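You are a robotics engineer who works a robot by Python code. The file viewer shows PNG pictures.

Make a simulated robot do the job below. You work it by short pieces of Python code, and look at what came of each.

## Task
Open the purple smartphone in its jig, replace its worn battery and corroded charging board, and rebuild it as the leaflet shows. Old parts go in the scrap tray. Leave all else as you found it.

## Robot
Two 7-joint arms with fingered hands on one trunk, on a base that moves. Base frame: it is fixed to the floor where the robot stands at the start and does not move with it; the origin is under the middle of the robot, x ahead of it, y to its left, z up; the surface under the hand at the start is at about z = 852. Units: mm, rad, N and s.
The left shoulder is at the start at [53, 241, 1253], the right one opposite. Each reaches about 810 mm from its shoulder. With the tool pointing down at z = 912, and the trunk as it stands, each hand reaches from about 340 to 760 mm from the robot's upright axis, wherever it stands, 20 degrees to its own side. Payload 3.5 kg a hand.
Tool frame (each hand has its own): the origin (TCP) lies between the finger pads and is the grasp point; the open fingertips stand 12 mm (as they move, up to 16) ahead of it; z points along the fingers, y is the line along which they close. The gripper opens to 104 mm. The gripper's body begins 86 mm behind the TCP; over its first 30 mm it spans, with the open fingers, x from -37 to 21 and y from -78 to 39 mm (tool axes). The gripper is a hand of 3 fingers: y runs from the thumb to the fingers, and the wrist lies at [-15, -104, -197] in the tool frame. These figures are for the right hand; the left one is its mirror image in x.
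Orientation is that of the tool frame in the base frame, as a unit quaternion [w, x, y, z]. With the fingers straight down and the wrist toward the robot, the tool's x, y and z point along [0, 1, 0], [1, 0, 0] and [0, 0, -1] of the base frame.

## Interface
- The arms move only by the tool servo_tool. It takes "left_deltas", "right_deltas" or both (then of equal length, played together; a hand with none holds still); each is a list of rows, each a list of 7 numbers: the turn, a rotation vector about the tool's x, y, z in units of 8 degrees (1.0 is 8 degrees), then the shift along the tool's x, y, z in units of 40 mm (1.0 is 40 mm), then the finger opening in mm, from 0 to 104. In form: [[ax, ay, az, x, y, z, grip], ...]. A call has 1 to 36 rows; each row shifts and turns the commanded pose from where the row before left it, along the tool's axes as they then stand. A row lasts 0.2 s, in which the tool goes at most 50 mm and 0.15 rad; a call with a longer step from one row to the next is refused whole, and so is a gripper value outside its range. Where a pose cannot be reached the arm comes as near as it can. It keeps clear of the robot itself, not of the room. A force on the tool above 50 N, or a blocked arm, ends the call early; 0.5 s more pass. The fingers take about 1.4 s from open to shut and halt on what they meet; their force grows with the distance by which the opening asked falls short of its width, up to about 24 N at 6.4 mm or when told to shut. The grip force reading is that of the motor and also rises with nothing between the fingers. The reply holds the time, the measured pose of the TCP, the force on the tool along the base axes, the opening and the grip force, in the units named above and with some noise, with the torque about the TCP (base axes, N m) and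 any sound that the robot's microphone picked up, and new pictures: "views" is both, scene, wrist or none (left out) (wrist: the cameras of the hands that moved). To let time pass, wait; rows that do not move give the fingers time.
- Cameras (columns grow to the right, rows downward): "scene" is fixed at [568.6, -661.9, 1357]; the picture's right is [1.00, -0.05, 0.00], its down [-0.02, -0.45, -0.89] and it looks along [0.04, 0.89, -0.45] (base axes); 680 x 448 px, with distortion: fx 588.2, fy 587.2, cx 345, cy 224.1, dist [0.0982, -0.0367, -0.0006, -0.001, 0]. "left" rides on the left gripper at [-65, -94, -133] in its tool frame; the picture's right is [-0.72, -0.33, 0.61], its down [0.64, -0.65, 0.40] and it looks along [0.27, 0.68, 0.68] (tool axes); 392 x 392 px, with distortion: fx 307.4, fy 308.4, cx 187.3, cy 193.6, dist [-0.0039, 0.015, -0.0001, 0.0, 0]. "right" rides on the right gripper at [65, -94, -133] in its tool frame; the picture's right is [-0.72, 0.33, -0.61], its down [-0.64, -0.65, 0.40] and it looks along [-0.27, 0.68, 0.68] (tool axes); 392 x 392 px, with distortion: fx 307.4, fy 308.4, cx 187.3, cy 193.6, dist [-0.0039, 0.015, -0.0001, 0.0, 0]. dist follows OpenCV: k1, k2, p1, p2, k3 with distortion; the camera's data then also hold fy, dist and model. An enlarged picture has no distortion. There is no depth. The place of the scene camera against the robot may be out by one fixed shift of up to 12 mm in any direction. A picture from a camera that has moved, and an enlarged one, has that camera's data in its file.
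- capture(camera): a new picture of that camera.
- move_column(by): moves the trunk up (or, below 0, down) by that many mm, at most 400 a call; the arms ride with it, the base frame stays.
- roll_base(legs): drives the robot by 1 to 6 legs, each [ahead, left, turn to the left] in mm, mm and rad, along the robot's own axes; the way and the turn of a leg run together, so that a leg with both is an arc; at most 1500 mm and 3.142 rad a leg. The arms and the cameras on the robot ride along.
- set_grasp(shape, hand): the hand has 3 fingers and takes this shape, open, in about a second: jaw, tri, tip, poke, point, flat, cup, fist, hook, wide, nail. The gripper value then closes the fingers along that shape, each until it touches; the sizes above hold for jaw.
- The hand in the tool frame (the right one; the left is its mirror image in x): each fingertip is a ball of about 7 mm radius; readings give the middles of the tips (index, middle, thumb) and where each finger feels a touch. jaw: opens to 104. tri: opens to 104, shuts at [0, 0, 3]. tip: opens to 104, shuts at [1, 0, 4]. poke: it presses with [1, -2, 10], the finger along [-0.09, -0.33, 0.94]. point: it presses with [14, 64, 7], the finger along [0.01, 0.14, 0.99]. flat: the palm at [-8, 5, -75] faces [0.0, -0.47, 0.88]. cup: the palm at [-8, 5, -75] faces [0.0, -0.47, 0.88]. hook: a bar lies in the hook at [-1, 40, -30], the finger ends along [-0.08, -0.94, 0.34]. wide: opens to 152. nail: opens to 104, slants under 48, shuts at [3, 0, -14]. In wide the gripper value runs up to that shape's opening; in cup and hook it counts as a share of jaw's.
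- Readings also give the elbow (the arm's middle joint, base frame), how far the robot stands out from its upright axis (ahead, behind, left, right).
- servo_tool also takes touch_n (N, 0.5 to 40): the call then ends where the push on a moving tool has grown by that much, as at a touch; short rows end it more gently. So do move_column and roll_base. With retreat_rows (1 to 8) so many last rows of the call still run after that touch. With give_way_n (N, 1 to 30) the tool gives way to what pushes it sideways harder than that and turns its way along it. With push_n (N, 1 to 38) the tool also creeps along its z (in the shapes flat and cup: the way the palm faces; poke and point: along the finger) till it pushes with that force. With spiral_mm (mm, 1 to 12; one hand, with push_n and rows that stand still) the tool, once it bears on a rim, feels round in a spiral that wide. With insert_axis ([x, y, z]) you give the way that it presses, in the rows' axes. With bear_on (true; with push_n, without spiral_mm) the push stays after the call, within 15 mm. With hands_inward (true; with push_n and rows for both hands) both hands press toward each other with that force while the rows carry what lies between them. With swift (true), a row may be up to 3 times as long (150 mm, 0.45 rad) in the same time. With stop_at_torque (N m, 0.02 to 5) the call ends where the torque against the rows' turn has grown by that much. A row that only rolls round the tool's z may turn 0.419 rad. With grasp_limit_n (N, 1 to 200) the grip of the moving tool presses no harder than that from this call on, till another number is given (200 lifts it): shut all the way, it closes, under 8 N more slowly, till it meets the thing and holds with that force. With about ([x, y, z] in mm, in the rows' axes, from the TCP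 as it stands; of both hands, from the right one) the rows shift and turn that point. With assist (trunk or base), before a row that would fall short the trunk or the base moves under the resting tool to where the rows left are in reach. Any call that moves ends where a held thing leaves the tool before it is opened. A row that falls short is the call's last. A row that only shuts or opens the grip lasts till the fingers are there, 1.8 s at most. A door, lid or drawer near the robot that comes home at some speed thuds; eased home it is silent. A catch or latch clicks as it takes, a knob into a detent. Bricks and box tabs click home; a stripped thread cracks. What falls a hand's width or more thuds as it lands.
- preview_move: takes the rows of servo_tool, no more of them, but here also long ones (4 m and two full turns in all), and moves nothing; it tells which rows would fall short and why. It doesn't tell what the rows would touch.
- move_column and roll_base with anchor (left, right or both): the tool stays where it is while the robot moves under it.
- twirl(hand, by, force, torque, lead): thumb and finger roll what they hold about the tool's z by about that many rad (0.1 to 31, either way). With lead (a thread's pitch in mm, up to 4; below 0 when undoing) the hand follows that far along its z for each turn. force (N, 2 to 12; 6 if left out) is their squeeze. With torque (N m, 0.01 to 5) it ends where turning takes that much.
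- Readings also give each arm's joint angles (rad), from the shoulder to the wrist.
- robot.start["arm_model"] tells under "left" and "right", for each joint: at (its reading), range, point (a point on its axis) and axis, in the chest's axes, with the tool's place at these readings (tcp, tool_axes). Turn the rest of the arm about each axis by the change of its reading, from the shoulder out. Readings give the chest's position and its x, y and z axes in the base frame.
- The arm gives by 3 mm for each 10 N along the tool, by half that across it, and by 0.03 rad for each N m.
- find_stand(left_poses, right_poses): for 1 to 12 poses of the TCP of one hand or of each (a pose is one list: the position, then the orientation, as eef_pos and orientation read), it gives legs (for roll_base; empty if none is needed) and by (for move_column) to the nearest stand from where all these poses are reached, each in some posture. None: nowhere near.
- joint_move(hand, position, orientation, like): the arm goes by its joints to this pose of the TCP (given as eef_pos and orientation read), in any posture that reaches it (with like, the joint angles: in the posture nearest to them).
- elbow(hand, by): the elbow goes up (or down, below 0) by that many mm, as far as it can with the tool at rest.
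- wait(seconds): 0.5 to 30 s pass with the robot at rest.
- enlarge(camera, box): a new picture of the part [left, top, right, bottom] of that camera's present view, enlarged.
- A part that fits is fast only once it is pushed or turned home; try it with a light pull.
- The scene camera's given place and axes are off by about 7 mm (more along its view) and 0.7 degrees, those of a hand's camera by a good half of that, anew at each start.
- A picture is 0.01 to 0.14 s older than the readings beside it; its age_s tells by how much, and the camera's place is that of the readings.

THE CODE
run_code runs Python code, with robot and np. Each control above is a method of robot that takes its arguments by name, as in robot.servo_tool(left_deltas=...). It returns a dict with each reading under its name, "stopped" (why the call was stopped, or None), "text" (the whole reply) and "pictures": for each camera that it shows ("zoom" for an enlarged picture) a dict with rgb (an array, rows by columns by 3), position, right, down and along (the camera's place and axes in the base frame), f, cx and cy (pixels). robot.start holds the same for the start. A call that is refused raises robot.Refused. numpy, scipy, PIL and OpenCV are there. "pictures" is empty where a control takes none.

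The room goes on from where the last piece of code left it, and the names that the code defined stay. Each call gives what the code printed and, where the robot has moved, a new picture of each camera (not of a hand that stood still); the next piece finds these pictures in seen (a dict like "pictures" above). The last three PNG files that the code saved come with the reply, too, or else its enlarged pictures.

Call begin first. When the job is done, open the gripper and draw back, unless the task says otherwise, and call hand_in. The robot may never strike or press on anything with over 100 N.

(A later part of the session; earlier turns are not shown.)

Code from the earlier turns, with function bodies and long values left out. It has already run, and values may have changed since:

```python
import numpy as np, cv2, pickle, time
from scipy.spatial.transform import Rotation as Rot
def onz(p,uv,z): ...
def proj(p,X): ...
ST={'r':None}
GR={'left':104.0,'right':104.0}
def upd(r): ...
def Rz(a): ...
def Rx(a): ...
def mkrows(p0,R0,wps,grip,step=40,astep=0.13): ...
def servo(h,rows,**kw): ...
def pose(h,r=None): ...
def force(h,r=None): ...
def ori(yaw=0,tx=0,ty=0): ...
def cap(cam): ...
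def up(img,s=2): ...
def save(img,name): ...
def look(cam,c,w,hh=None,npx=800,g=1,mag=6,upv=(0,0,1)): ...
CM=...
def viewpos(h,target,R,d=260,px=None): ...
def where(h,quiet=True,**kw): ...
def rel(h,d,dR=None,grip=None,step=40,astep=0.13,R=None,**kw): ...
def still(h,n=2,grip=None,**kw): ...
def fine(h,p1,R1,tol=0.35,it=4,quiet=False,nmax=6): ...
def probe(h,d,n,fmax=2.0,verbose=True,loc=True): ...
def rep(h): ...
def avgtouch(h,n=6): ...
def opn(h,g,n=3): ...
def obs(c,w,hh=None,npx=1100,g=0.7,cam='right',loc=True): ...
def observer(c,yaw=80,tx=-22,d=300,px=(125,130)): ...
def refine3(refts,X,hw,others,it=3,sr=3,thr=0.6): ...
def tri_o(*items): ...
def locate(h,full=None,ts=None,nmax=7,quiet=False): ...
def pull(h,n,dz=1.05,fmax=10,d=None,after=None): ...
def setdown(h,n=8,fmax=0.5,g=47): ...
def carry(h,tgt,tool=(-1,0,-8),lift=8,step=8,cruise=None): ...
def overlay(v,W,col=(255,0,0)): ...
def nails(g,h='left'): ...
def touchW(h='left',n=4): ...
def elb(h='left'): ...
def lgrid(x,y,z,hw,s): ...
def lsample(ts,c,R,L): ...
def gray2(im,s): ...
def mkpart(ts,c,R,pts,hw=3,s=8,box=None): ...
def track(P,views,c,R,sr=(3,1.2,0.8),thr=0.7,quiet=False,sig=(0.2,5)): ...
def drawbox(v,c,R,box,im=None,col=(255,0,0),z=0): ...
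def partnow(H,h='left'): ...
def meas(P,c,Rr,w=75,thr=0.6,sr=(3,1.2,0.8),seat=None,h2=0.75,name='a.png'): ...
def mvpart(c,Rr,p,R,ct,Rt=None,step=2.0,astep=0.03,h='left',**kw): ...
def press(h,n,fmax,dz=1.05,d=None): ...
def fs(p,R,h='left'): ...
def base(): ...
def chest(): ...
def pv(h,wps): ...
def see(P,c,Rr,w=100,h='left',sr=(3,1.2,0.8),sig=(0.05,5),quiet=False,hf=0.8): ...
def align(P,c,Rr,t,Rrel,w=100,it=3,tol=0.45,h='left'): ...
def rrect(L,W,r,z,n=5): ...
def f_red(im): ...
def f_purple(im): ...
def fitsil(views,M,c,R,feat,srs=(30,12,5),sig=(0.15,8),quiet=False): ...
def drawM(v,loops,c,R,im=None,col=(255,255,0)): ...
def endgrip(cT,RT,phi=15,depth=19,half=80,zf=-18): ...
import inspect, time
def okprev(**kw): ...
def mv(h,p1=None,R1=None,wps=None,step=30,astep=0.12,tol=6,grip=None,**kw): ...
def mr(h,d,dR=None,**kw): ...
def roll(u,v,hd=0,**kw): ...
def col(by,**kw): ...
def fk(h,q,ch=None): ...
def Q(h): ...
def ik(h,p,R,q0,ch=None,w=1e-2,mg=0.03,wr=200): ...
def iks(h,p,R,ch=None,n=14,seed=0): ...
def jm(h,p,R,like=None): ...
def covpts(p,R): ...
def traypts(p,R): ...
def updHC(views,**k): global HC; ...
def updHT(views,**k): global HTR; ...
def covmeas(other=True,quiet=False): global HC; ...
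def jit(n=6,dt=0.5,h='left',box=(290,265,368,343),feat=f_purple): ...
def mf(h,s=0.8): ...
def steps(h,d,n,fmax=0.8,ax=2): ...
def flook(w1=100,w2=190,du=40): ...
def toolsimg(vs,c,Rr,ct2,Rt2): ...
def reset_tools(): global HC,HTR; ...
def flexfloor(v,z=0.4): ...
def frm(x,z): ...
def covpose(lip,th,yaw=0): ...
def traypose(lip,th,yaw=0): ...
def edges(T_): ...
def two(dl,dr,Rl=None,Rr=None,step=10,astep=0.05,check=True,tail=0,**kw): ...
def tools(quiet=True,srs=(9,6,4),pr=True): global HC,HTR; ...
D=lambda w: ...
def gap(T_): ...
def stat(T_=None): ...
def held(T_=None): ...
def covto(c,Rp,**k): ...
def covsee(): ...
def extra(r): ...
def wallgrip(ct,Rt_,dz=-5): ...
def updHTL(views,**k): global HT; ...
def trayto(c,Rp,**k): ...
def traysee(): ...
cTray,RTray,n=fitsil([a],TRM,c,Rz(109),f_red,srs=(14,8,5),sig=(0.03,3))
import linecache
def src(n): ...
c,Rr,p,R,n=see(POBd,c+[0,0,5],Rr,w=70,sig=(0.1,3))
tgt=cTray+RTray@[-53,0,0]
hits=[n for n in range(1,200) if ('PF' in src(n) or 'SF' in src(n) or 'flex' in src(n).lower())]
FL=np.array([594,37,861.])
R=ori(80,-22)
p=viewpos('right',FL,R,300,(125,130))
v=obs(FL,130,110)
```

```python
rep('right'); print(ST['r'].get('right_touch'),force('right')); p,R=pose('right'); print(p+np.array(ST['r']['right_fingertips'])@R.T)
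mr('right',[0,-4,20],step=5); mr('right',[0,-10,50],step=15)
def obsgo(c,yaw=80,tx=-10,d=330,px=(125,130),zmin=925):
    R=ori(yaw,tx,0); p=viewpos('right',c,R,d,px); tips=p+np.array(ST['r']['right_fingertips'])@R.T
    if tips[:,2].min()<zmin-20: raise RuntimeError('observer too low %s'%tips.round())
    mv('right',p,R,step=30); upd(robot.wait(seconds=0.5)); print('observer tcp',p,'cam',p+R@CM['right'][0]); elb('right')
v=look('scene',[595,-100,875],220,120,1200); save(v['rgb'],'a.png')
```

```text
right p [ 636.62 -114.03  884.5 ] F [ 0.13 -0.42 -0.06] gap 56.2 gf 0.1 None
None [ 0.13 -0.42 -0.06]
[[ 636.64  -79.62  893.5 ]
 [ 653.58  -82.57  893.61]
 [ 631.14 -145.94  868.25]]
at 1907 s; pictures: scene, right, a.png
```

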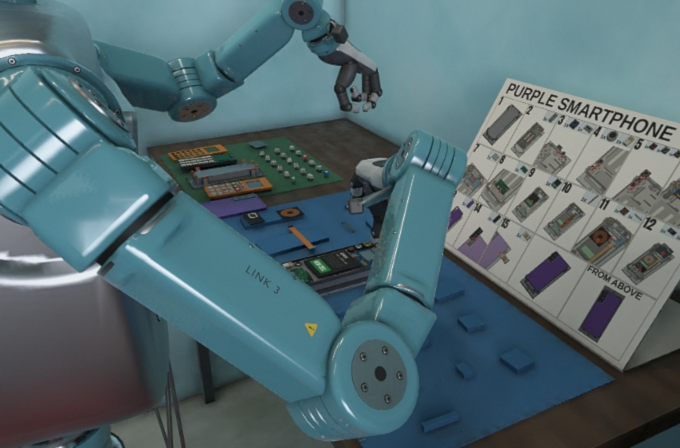

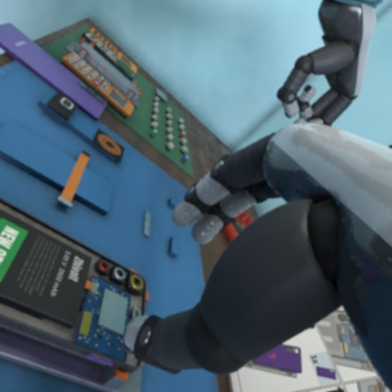

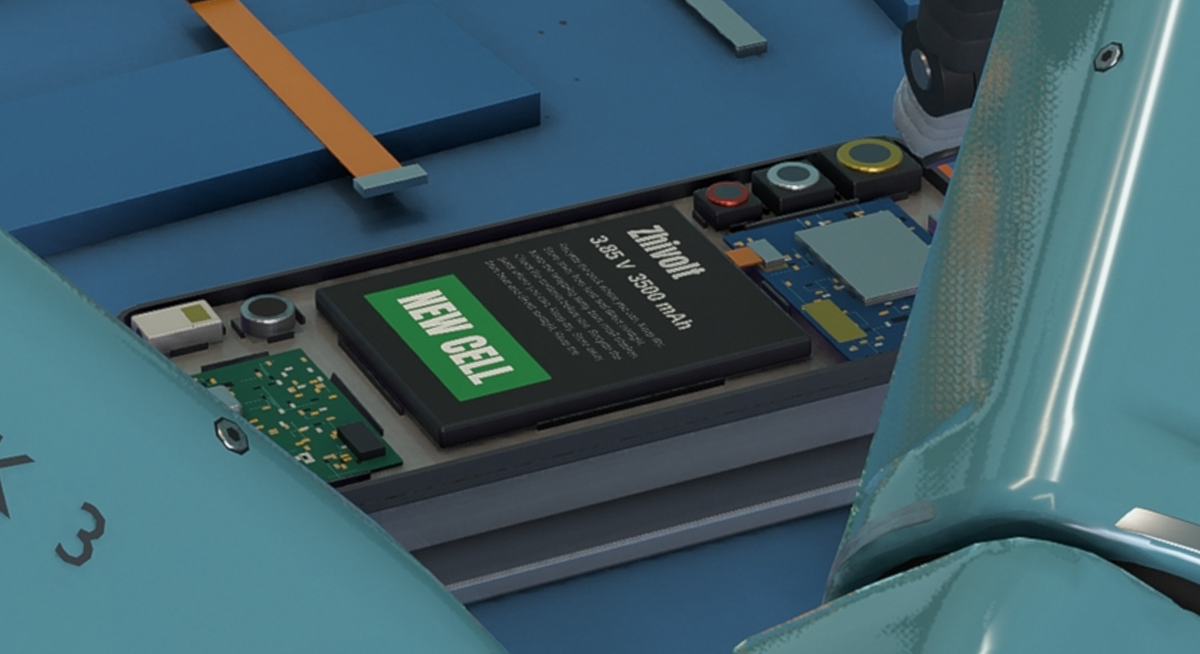

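```python
c,Rc=chest()
for dv in (0,-60):
    q=Q('left'); print('base dv',dv)
    for th,pp in ((0,[591,85,960]),(-45,[591,85,900]),(-45,[591,85,862]),(-20,[591,95,920]),(15,[591,90,960]),(40,[591,75,960]),(55,[591,70,960]),(30,[591,10,935]),(0,[591,-20,875])):
        q,e,er=ik('left',np.array(pp,float),Rx(th)@ori(4),q,(c+[0,dv,0],Rc)); print(th,q,round(e,1),round(er,1),fk('left',q,(c+[0,dv,0],Rc))[2][[3,5]].round().ravel())
r=upd(robot.set_grasp(shape='tip',hand='left')); GR['left']=104
for g in (30,16,10,6):
    opn('left',g); print(g,ST['r']['left_finger_gap'],np.mean([still('left',1)['left_fingertips'] for i in range(4)],0).ravel())
save(up(cap('left')['rgb']),'a.png')
```

```text
base dv 0
0 [ 0.85  0.8  -0.79  2.45  0.59 -1.85  1.16] 0.0 0.0 [ 401.  332. 1039.  486.   93. 1157.]
-45 [ 0.18  1.19 -0.48  2.22  0.95 -0.55  1.15] 0.0 0.0 [ 270.  404. 1073.  486.  230. 1034.]
-45 [ 0.15  1.13 -0.53  2.13  0.92 -0.49  1.07] 0.0 0.0 [ 267.  395. 1053.  486.  230.  996.]
-20 [ 0.45  1.05 -0.54  2.4   0.7  -1.24  1.19] 0.0 0.0 [ 313.  383. 1049.  486.  170. 1103.]
15 [ 1.26  0.77 -1.28  2.41  0.62 -1.98  1.32] 0.0 0.0 [ 455.  320. 1101.  486.   46. 1152.]
40 [ 1.88  0.33 -2.03  2.21  0.98 -1.98  1.69] 0.0 0.0 [ 531.  204. 1233.  486.  -46. 1116.]
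55 [ 1.96  0.06 -2.22  2.07  1.16 -1.98  1.72] 0.0 0.0 [ 537.  124. 1256.  486.  -87. 1079.]
30 [ 1.92  0.17 -2.08  2.12  1.07 -1.77  1.87] 0.0 0.0 [ 538.  156. 1247.  486.  -82. 1110.]
0 [ 1.7   0.47 -2.05  2.23  0.65 -1.45  2.04] 0.0 0.0 [ 520.  243. 1181.  486.  -12. 1072.]
base dv -60
0 [ 0.79  1.09 -0.72  2.46  0.72 -1.6   1.13] 0.0 0.0 [ 352.  328. 1086.  486.   93. 1157.]
-45 [ 0.4   1.47 -0.81  2.12  1.36 -0.24  0.86] 0.0 0.0 [ 272.  367. 1152.  486.  230. 1034.]
-45 [ 0.38  1.39 -0.86  2.03  1.36 -0.2   0.78] 0.0 0.0 [ 276.  361. 1126.  486.  230.  996.]
-20 [ 0.53  1.4  -0.7   2.34  0.84 -0.88  1.22] 0.0 0.0 [ 287.  363. 1140.  486.  170. 1103.]
15 [ 1.09  0.99 -1.09  2.46  0.6  -1.85  1.15] 0.0 0.0 [ 400.  308. 1100.  486.   46. 1152.]
40 [ 1.85  0.58 -2.04  2.33  0.82 -1.98  1.57] 0.0 0.0 [ 505.  213. 1220.  486.  -46. 1116.]
55 [ 1.97  0.25 -2.29  2.21  1.02 -1.98  1.7 ] 0.0 0.0 [ 532.  125. 1257.  486.  -87. 1079.]
30 [ 1.94  0.38 -2.13  2.26  0.95 -1.76  1.82] 0.0 0.0 [ 525.  159. 1247.  486.  -82. 1110.]
0 [ 1.7   0.7  -2.08  2.31  0.56 -1.38  1.93] 0.0 0.0 [ 486.  245. 1182.  486.  -12. 1072.]
30 30.2 [  0.3  22.2   4.4   9.6  -3.9 -47.7   0.3 -23.8   3.2]
16 15.9 [ -0.9  15.4   4.    9.6  -3.9 -47.7   1.  -15.    2.5]
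10 9.6 [ -1.2  11.9   4.    9.6  -3.9 -47.7   0.  -11.7   3.4]
6 7.7 [ -1.7  10.8   3.8   8.2  -2.9 -47.2   0.  -10.8   2.7]
at 1919 s; pictures: scene, left, a.png
```

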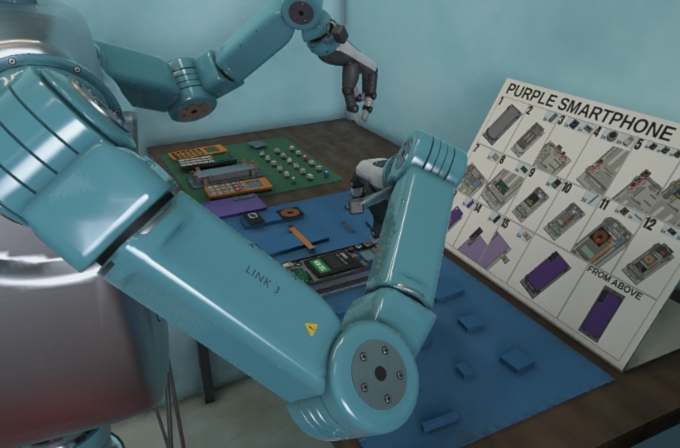

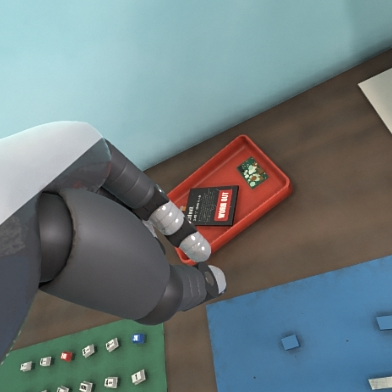

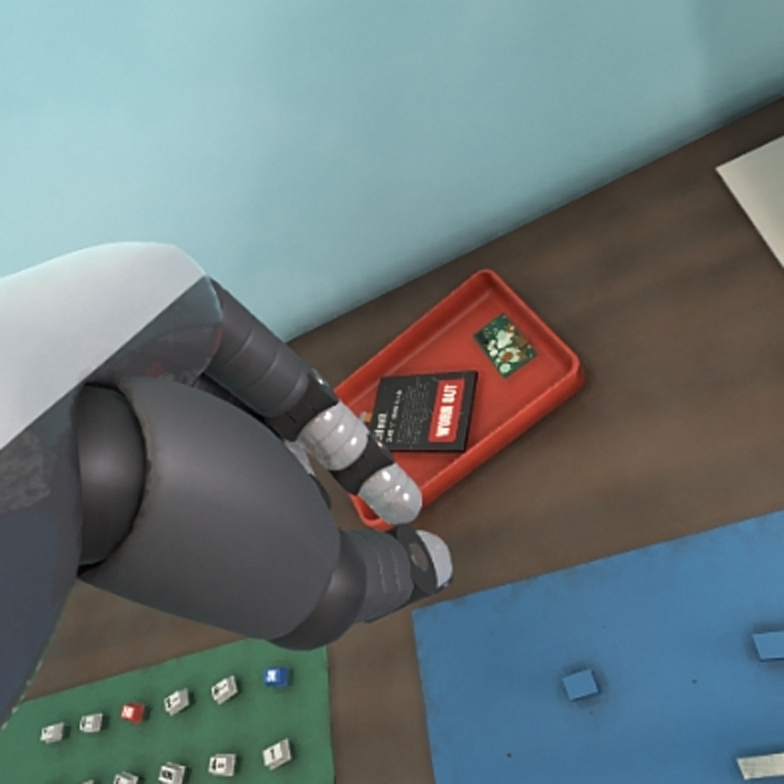

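```python
obsgo([592,60,862],yaw=82,tx=-12,d=360,px=(120,120))
opn('left',18)
TIPM=np.array([-0.6,0.1,3.7]); ax=np.array([-1.2,23.6,0.6]); ax/=np.linalg.norm(ax)
Rc0=Rot.align_vectors([[0,1,0]],[ax])[0].as_matrix()
def padpose(C,yaw,th):
    R=Rz(yaw)@Rx(th)@ori(0)@Rc0; return np.array(C,float)-R@TIPM,R
pg,Rg=padpose([587,84,862],5,-45)
mv('left',wps=[(pg+[20,20,110],Rz(5)@Rx(-20)@ori(0)),(pg+[0,0,28],Rg)],step=20,astep=0.08); elb('left'); upd(robot.wait(seconds=0.5))
v=obs([590,50,862],60,70,npx=780); x=obs([590,37,862],130,150,npx=780,cam='left')
save(np.hstack([v['rgb'],np.pad(x['rgb'],((0,v['rgb'].shape[0]-x['rgb'].shape[0]),(0,0),(0,0)))]),'a.png')
```

```text
observer tcp [ 643.95 -137.03  938.17] cam [ 562.93 -246.42 1048.72]
   elbow [ 451.32 -457.48 1003.3 ] [0.887, 0.428, -0.719, 1.766, 1.304, -1.288, -0.543]
   elbow [ 218.93  360.06 1000.1 ] [-0.106, 0.885, -0.112, 2.267, 0.855, -0.764, 0.995]
at 1926 s; pictures: scene, right, left, a.png
```

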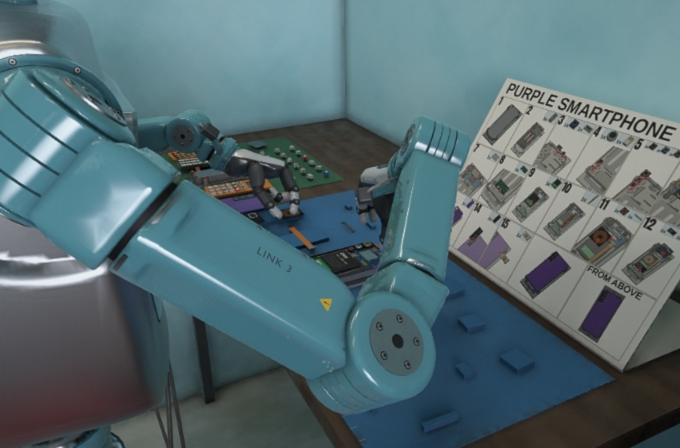

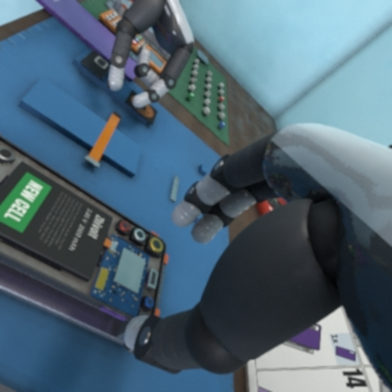

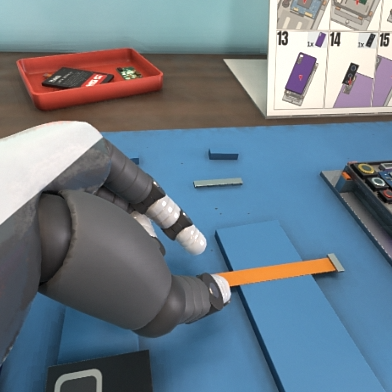

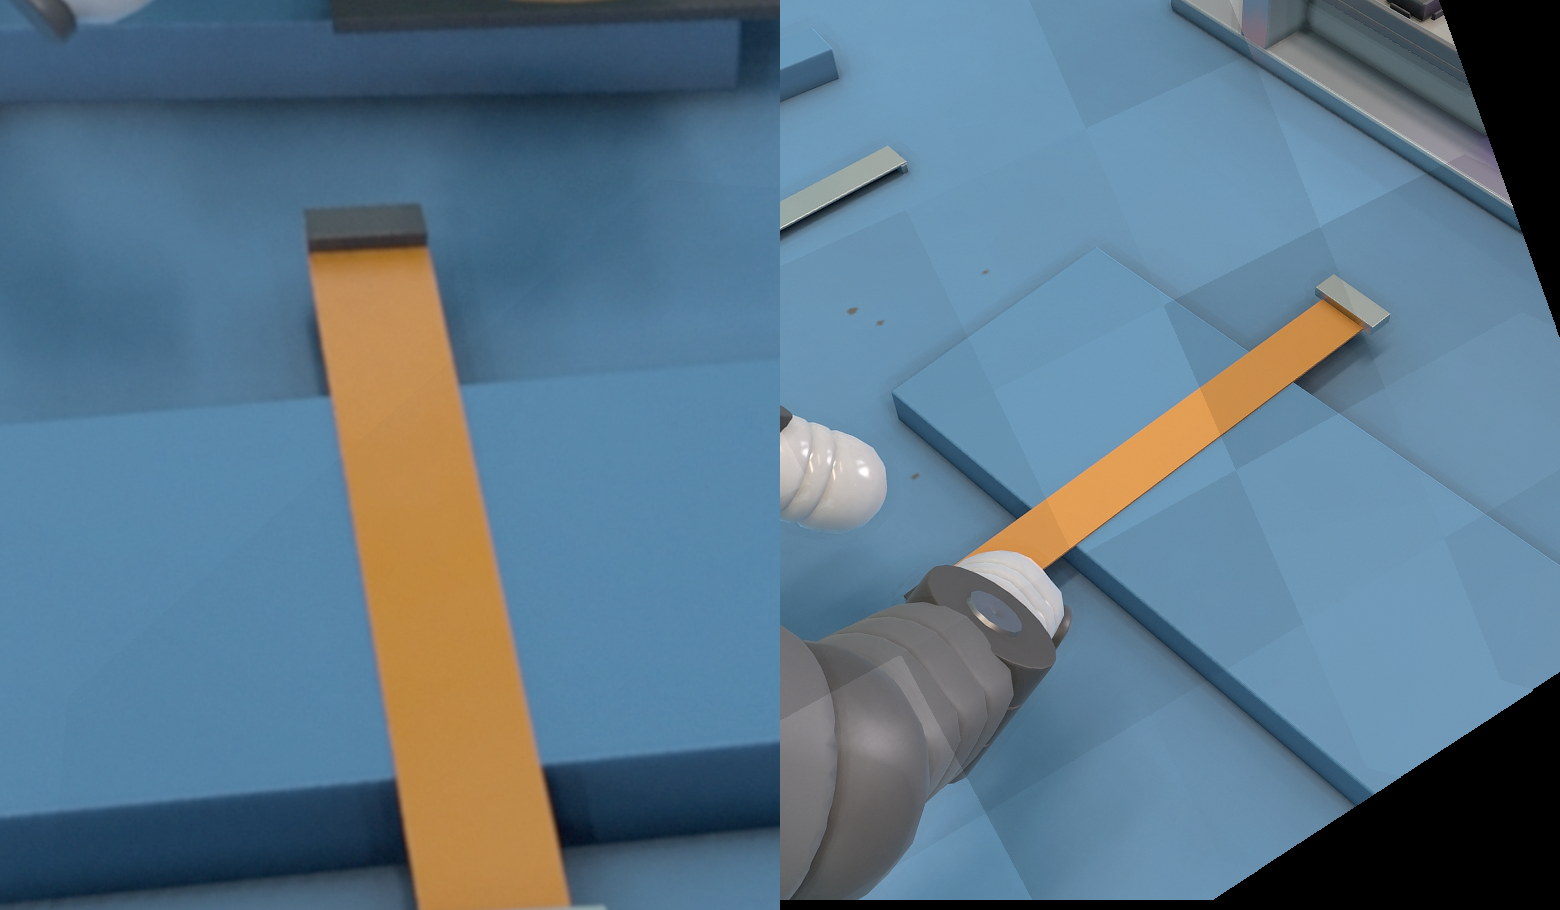

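```python
Bp=onz(v,[[305,210],[420,204],[427,233],[309,239]],862.7); print(Bp,Bp.mean(0)); print('ribbon at plug',onz(v,[[310,252],[428,246]],861.3))
Gp=onz(x,np.array([[1333,275],[1390,316],[1375,329],[1316,288]])-[780,0],863.1); print(Gp,Gp.mean(0))
E1=onz(x,np.array([[1320,299],[960,563]])-[780,0],861.3); E2=onz(x,np.array([[1360,329],[1044,569]])-[780,0],861.3); d=(E1[1]-E1[0])+(E2[1]-E2[0]); d/=np.linalg.norm(d); print(d,np.degrees(np.arctan2(d[1],d[0])),Gp.mean(0)+94*d)
PB0=Gp.mean(0)+94*d; PB0[2]=861.9; fy=np.degrees(np.arctan2(d[1],d[0]))-90
pg,Rg=padpose(PB0,fy,-45)
mv('left',pg+[0,0,10],Rg,step=8); p,R=fine('left',pg+[0,0,4],Rg,it=3)
p,R,n=where('left'); tp=p+np.mean([still('left',1)['left_fingertips'] for i in range(3)],0)@R.T; print(tp)
v=obs(PB0,60,40,npx=1000); s=look('scene',PB0+[0,20,10],110,60,1000)
save(np.vstack([v['rgb'],s['rgb']]),'a.png')
```

```text
[[586.15  86.88 862.7 ]
 [595.83  87.04 862.7 ]
 [595.96  82.19 862.7 ]
 [586.14  82.06 862.7 ]] [591.02  84.54 862.7 ]
ribbon at plug [[586.22  82.31 861.3 ]
 [596.07  82.43 861.3 ]]
[[599.16 -12.2  863.1 ]
 [585.1  -12.2  863.1 ]
 [584.78  -7.83 863.1 ]
 [598.95  -7.44 863.1 ]] [592.    -9.92 863.1 ]
[-0.02  1.    0.  ] 91.14389823923112 [590.12  84.06 863.1 ]
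 fine left n 6 e [ 0.65  1.19 -6.61] er [ 0.14  0.04 -0.19]
 fine left n 6 e [0.37 0.42 0.1 ] er [0.11 0.1  0.31]
 fine left n 6 e [ 0.47 -0.01  0.09] er [-0.06 -0.47 -0.17]
 fine left n 6 e [-0.85  0.59 -0.01] er [ 0.18  0.04 -0.19]
[[606.39  84.97 865.12]
 [585.25 125.47 895.67]
 [574.75  83.24 866.39]]
at 1929 s; pictures: scene, left, a.png
```

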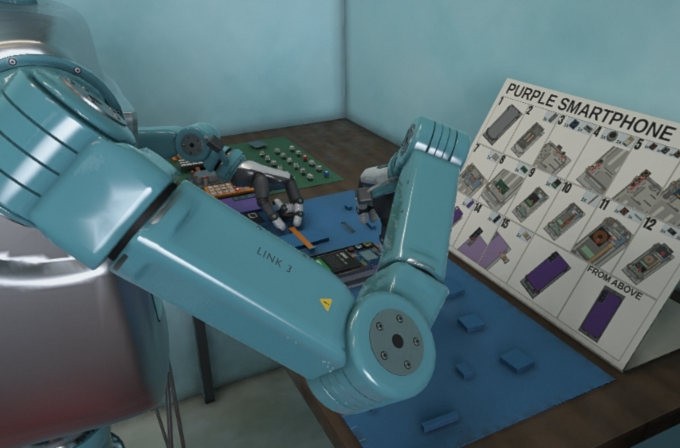

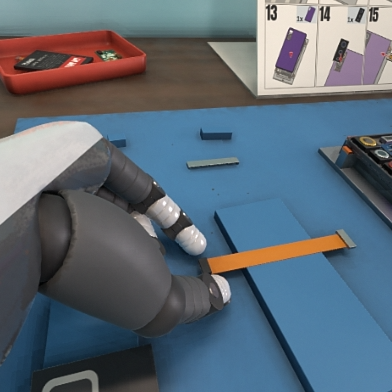

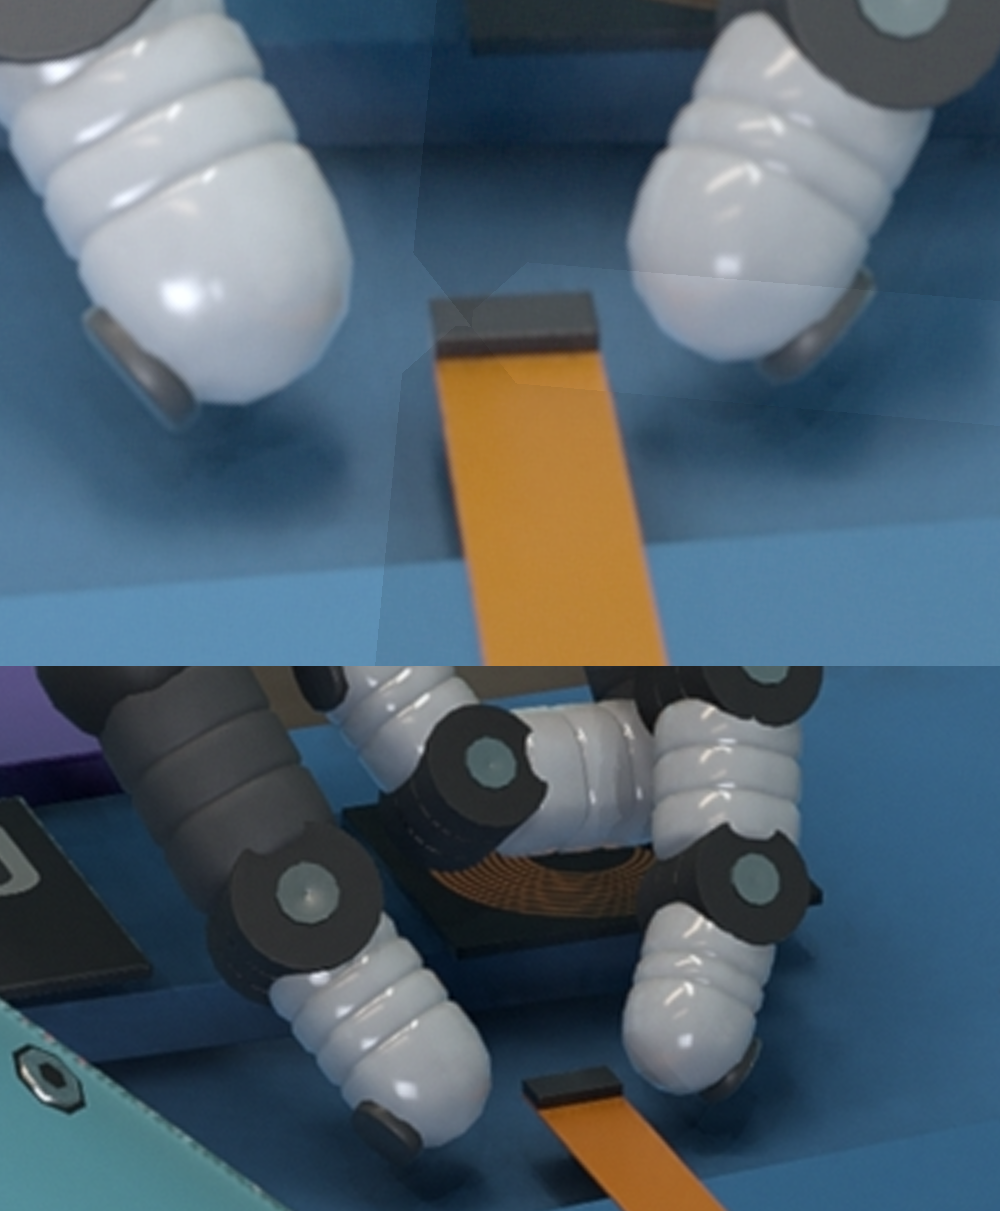

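```python
rel('left',[1.3,0,-4.3],step=2); still('left',2); opn('left',13.5)
v0=obs(PB0,50,24,npx=1000)
r=still('left',5,grip=0,grasp_limit_n=3); avgtouch('left',3)
v1=obs(PB0,50,24,npx=1000)
rel('left',[0,0,5],step=1.5); avgtouch('left',2)
v2=obs(PB0+[0,-30,4],70,60,npx=1000)
save(np.vstack([v0['rgb'],v1['rgb'],v2['rgb']]),'a.png')
```

```text
idx None mid None th None F [-0.08  0.04  0.41] gap,gf [0.2  3.17] tips [-1.   5.2  3.8  0.1 -5.3  2.6]
   idx None mid None th None F [ 0.04 -0.02  0.39] gap,gf [0.2  3.05] tips [-1.   5.2  3.8  0.1 -5.3  2.6]
at 1938 s; pictures: scene, left, a.png
```

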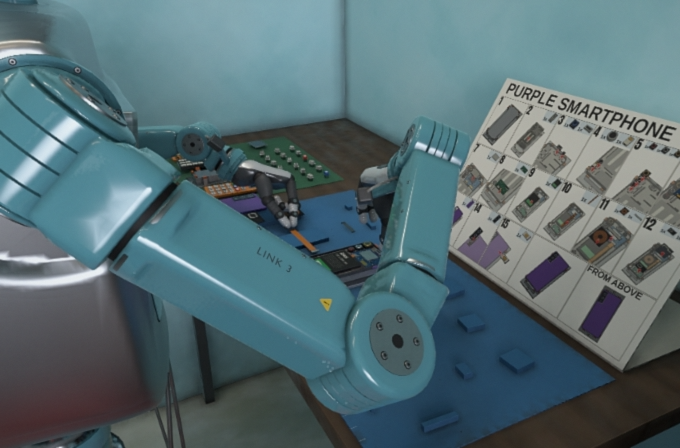

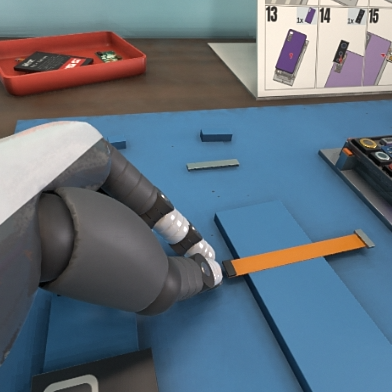

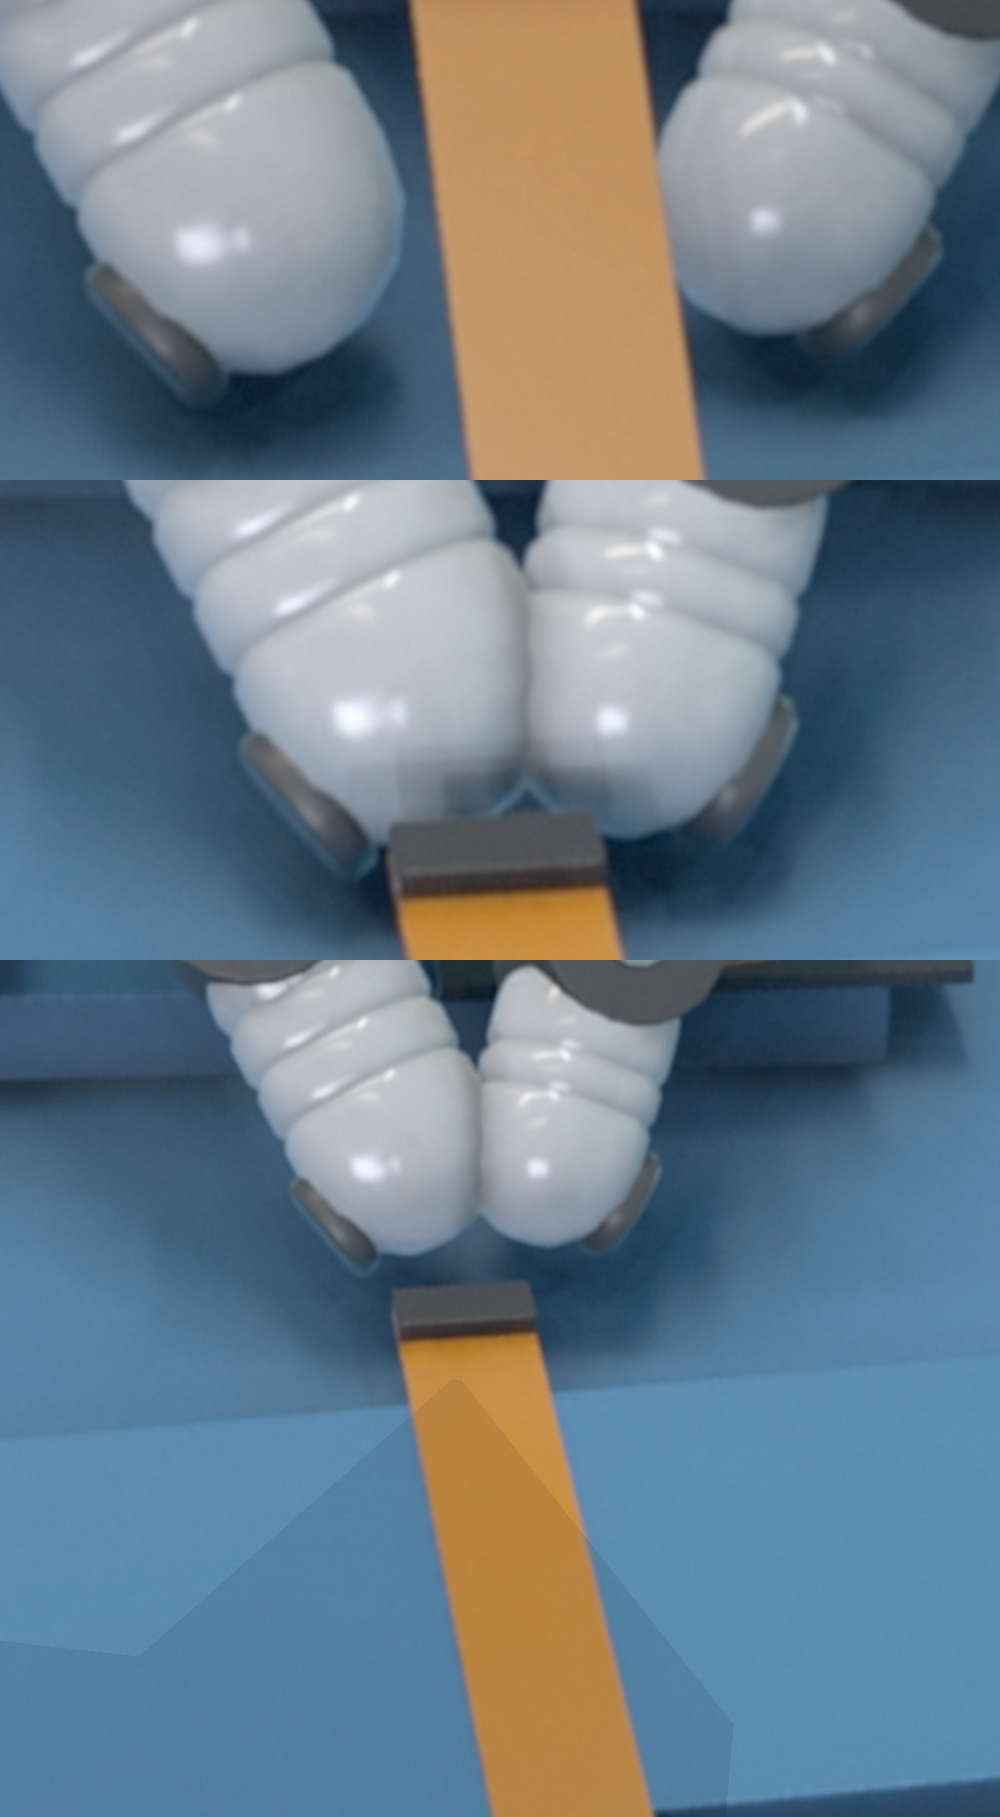

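```python
print('block left edge',onz(x,np.array([[893,395],[1365,793]])-[780,0],861))
mr('left',[0,5,18],step=6); opn('left',30); opn('left',16); upd(robot.wait(seconds=0.5))
v=obs([590,50,862],60,70,npx=780); x=obs([590,25,862],130,150,npx=780,cam='left')
save(np.hstack([v['rgb'],np.pad(x['rgb'],((0,v['rgb'].shape[0]-x['rgb'].shape[0]),(0,0),(0,0)))]),'a.png')
```

```text
block left edge [[631.62  63.93 861.  ]
 [527.75  56.88 861.  ]]
at 1942 s; pictures: scene, left, a.png
```

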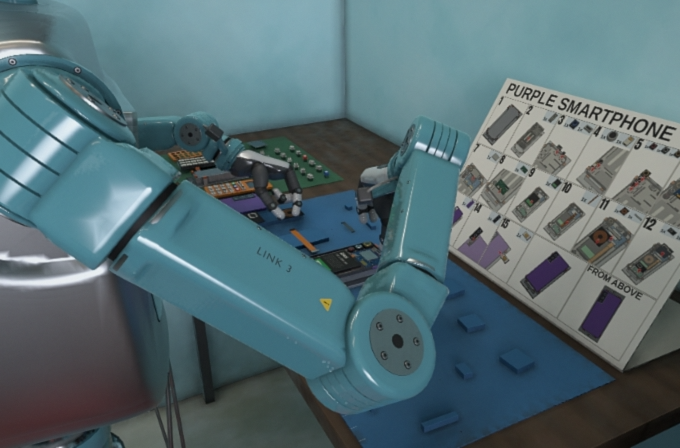

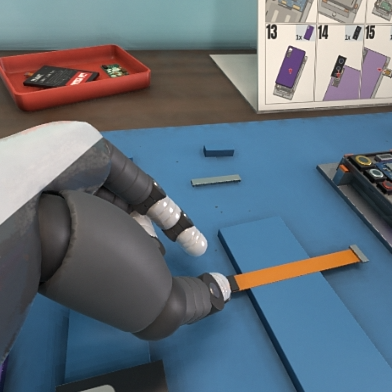

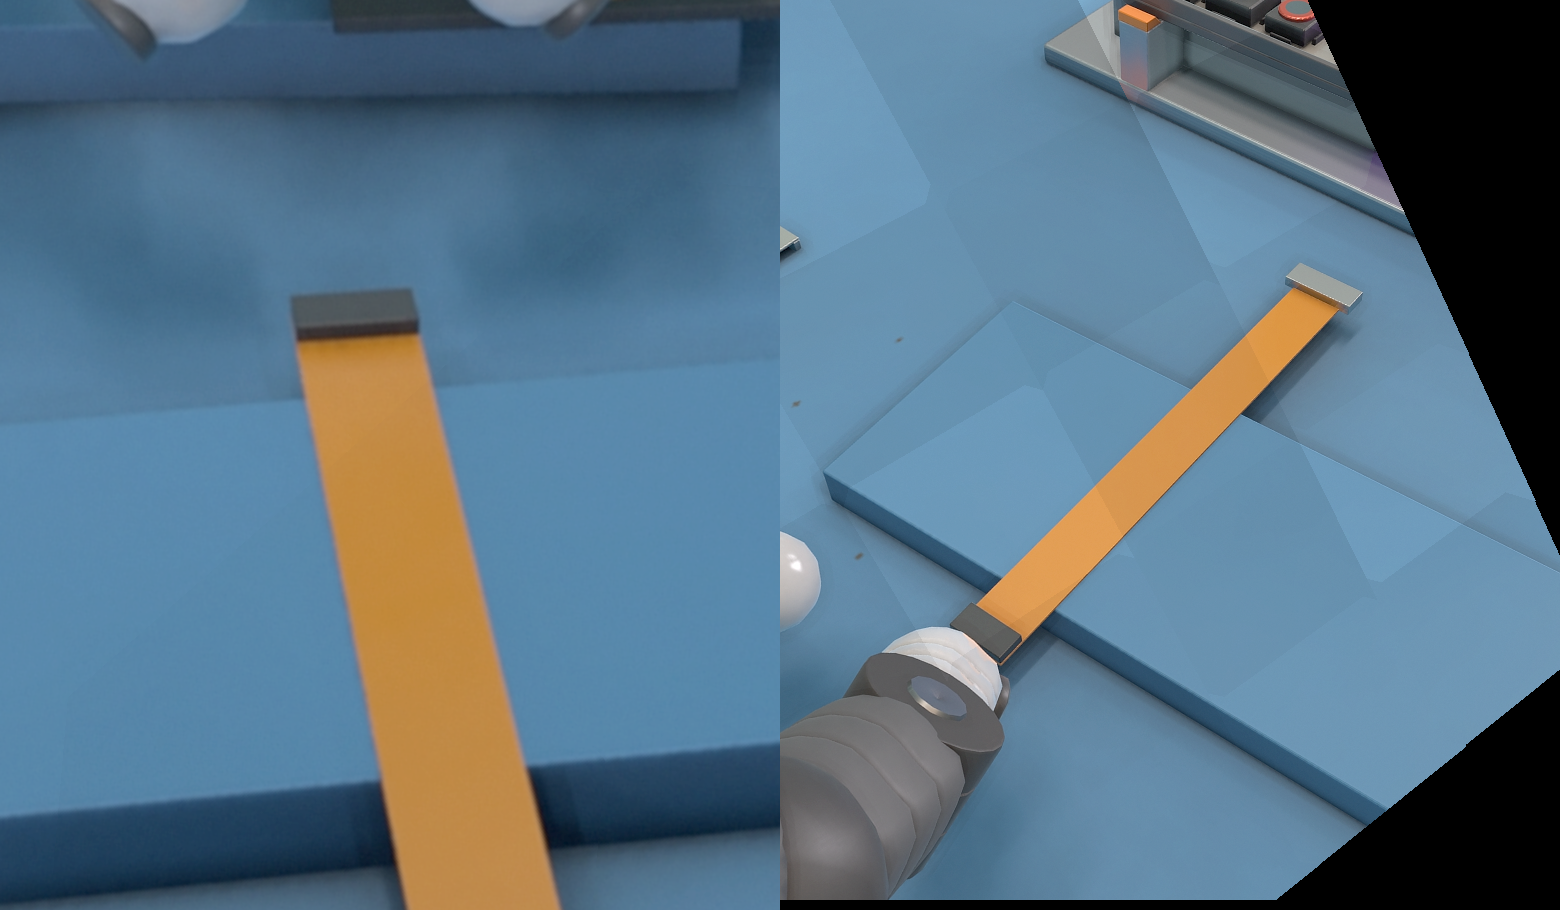

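```python
Bp=onz(v,[[292,296],[412,289],[418,319],[296,326]],862.7); B2=onz(x,np.array([[973,603],[1022,630],[1001,657],[952,626]])-[780,0],862.7); print(Bp.mean(0),B2.mean(0))
Gp=onz(x,np.array([[1300,263],[1363,292],[1349,307],[1286,278]])-[780,0],863.1); d=B2.mean(0)-Gp.mean(0); fy=np.degrees(np.arctan2(d[1],d[0]))-90; print(Gp.mean(0),fy,np.linalg.norm(d))
PB0=(Bp.mean(0)+B2.mean(0))/2; PB0[2]=861.9
pg,Rg=padpose(PB0+[0.8,0,0],fy,-45)
mv('left',pg+[0,0,11],Rg,step=6); p,R=fine('left',pg+[0,0,9],Rg,it=2)
servo('left',mkrows(p,R,[(pg+[0,0,0],Rg)],GR['left'],step=2)+[[0,0,0,0,0,0,GR['left']]]*2); rep('left')
p,R,n=where('left'); tp=p+np.mean([still('left',1)['left_fingertips'] for i in range(3)],0)@R.T; print(p-pg,tp)
v=obs(PB0,50,30,npx=1000); x=obs(PB0,50,40,npx=1000,cam='left')
save(np.vstack([overlay(v,tp[[0,2]]),overlay(x,tp[[0,2]])]),'a.png')
```

```text
[589.01  70.84 862.7 ] [589.01  69.72 862.7 ]
[592.02 -23.7  863.1 ] 1.842078542834983 93.46678236127843
 fine left n 6 e [ 0.04  0.14 -3.48] er [-0.04  0.63 -0.  ]
 fine left n 6 e [0.43 0.28 0.57] er [-0.29  0.22  0.03]
 fine left n 6 e [ 0.12 -0.44 -0.43] er [ 0.17 -0.01  0.03]
   left p [591.06  73.21 864.  ] F [-0.21 -0.12  1.41] gap 17.1 gf 0.1 [[4.7, 15.0, 10.8], None, None]
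[ 0.58 -0.15 -0.02] [[604.69  70.97 861.64]
 [582.81 112.78 891.43]
 [574.25  69.96 863.05]]
Traceback (most recent call last):
  File "code279", line 9, in <module>
    save(np.vstack([overlay(v,tp[[0,2]]),overlay(x,tp[[0,2]])]),'a.png')
                    ~~~~~~~^^^^^^^^^^^^^
  File "code92", line 4, in overlay
    for k in (0,2): cv2.line(im,tuple(np.round(uv[k]*8).astype(int)),tuple(np.round(uv[k+1]*8).astype(int)),col,1,cv2.LINE_AA,3)
                                               ~~^^^
IndexError: index 2 is out of bounds for axis 0 with size 2
at 1948 s; pictures: scene, left, 9866_zoom.png, 9867_zoom.png, 9868_zoom.png
```

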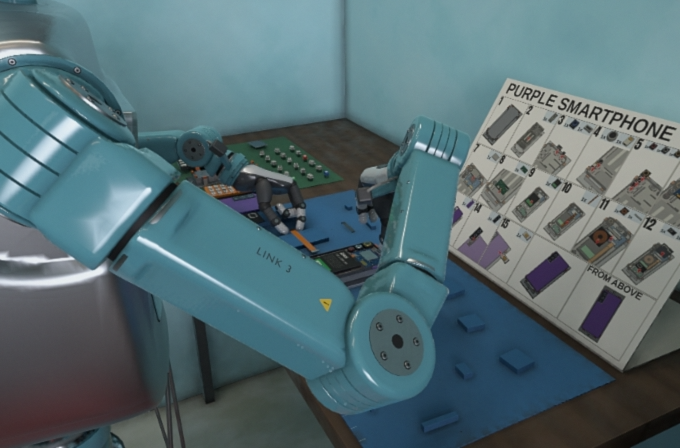

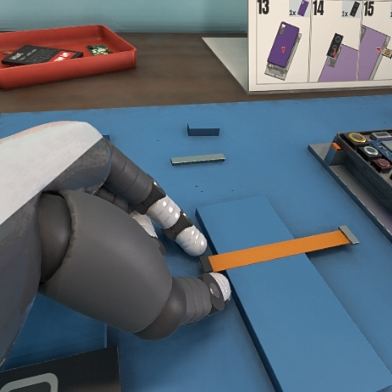

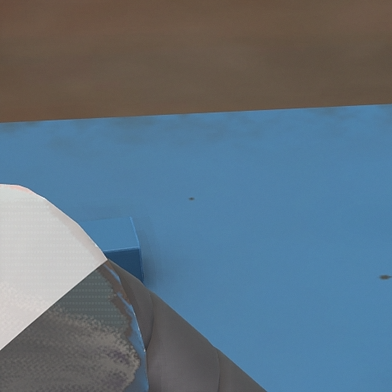

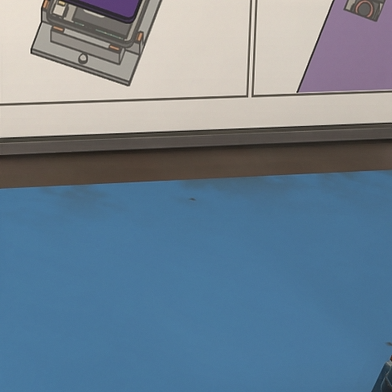

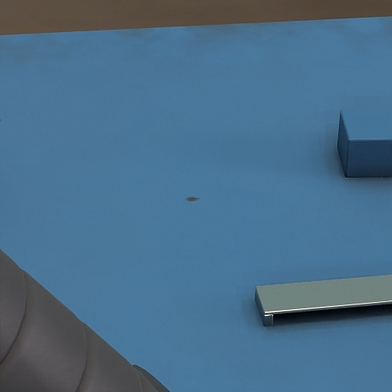

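```python
def dots(v,W,col=(255,0,0),im=None):
    im=v['rgb'].copy() if im is None else im
    for uv in proj(v,W).reshape(-1,2): cv2.drawMarker(im,tuple(np.round(uv).astype(int)),col,cv2.MARKER_CROSS,14,1)
    return im
save(np.vstack([dots(v,tp[[0,2]]),dots(x,tp[[0,2]])]),'a.png')
```

```text
at 1948 s; pictures: a.png
```

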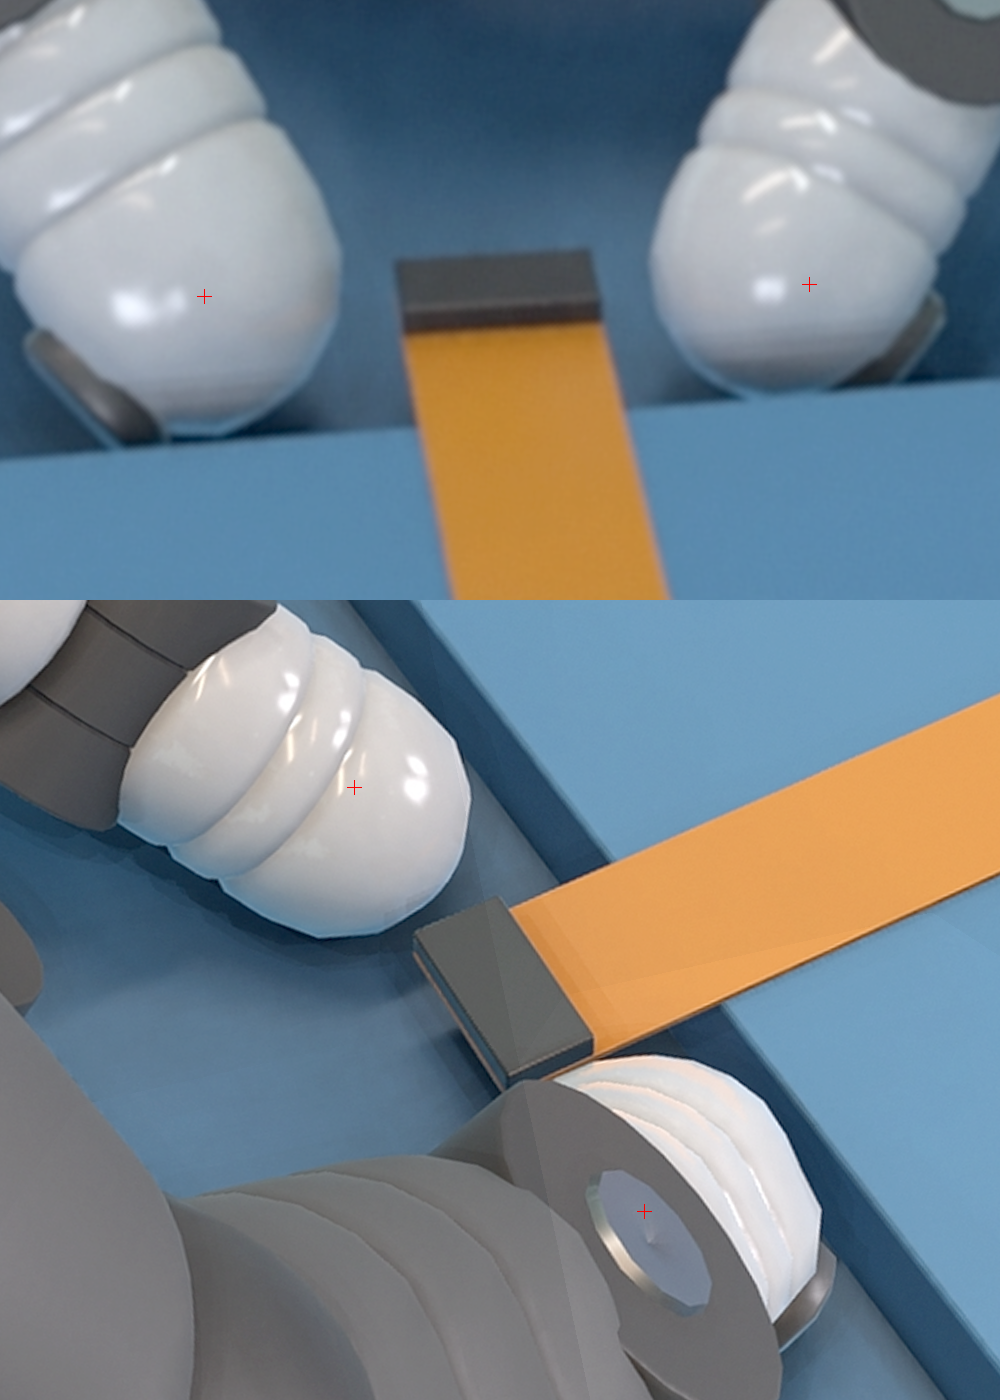

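```python
r=still('left',6,grip=0,grasp_limit_n=3); extra(r); avgtouch('left',3)
v1=obs(PB0,50,26,npx=1000); v2=obs(PB0+[0,-40,0],70,70,npx=1000)
save(np.vstack([v1['rgb'],v2['rgb']]),'a.png')
```

```text
idx [-1.23  4.07  5.1 ] mid None th [ 0.73 -8.1   5.77] F [-0.21  0.71  2.29] gap,gf [2.   3.07] tips [ -0.9   9.1   5.1  -0.5 -11.6   3.8]
at 1951 s; pictures: scene, left, a.png
```

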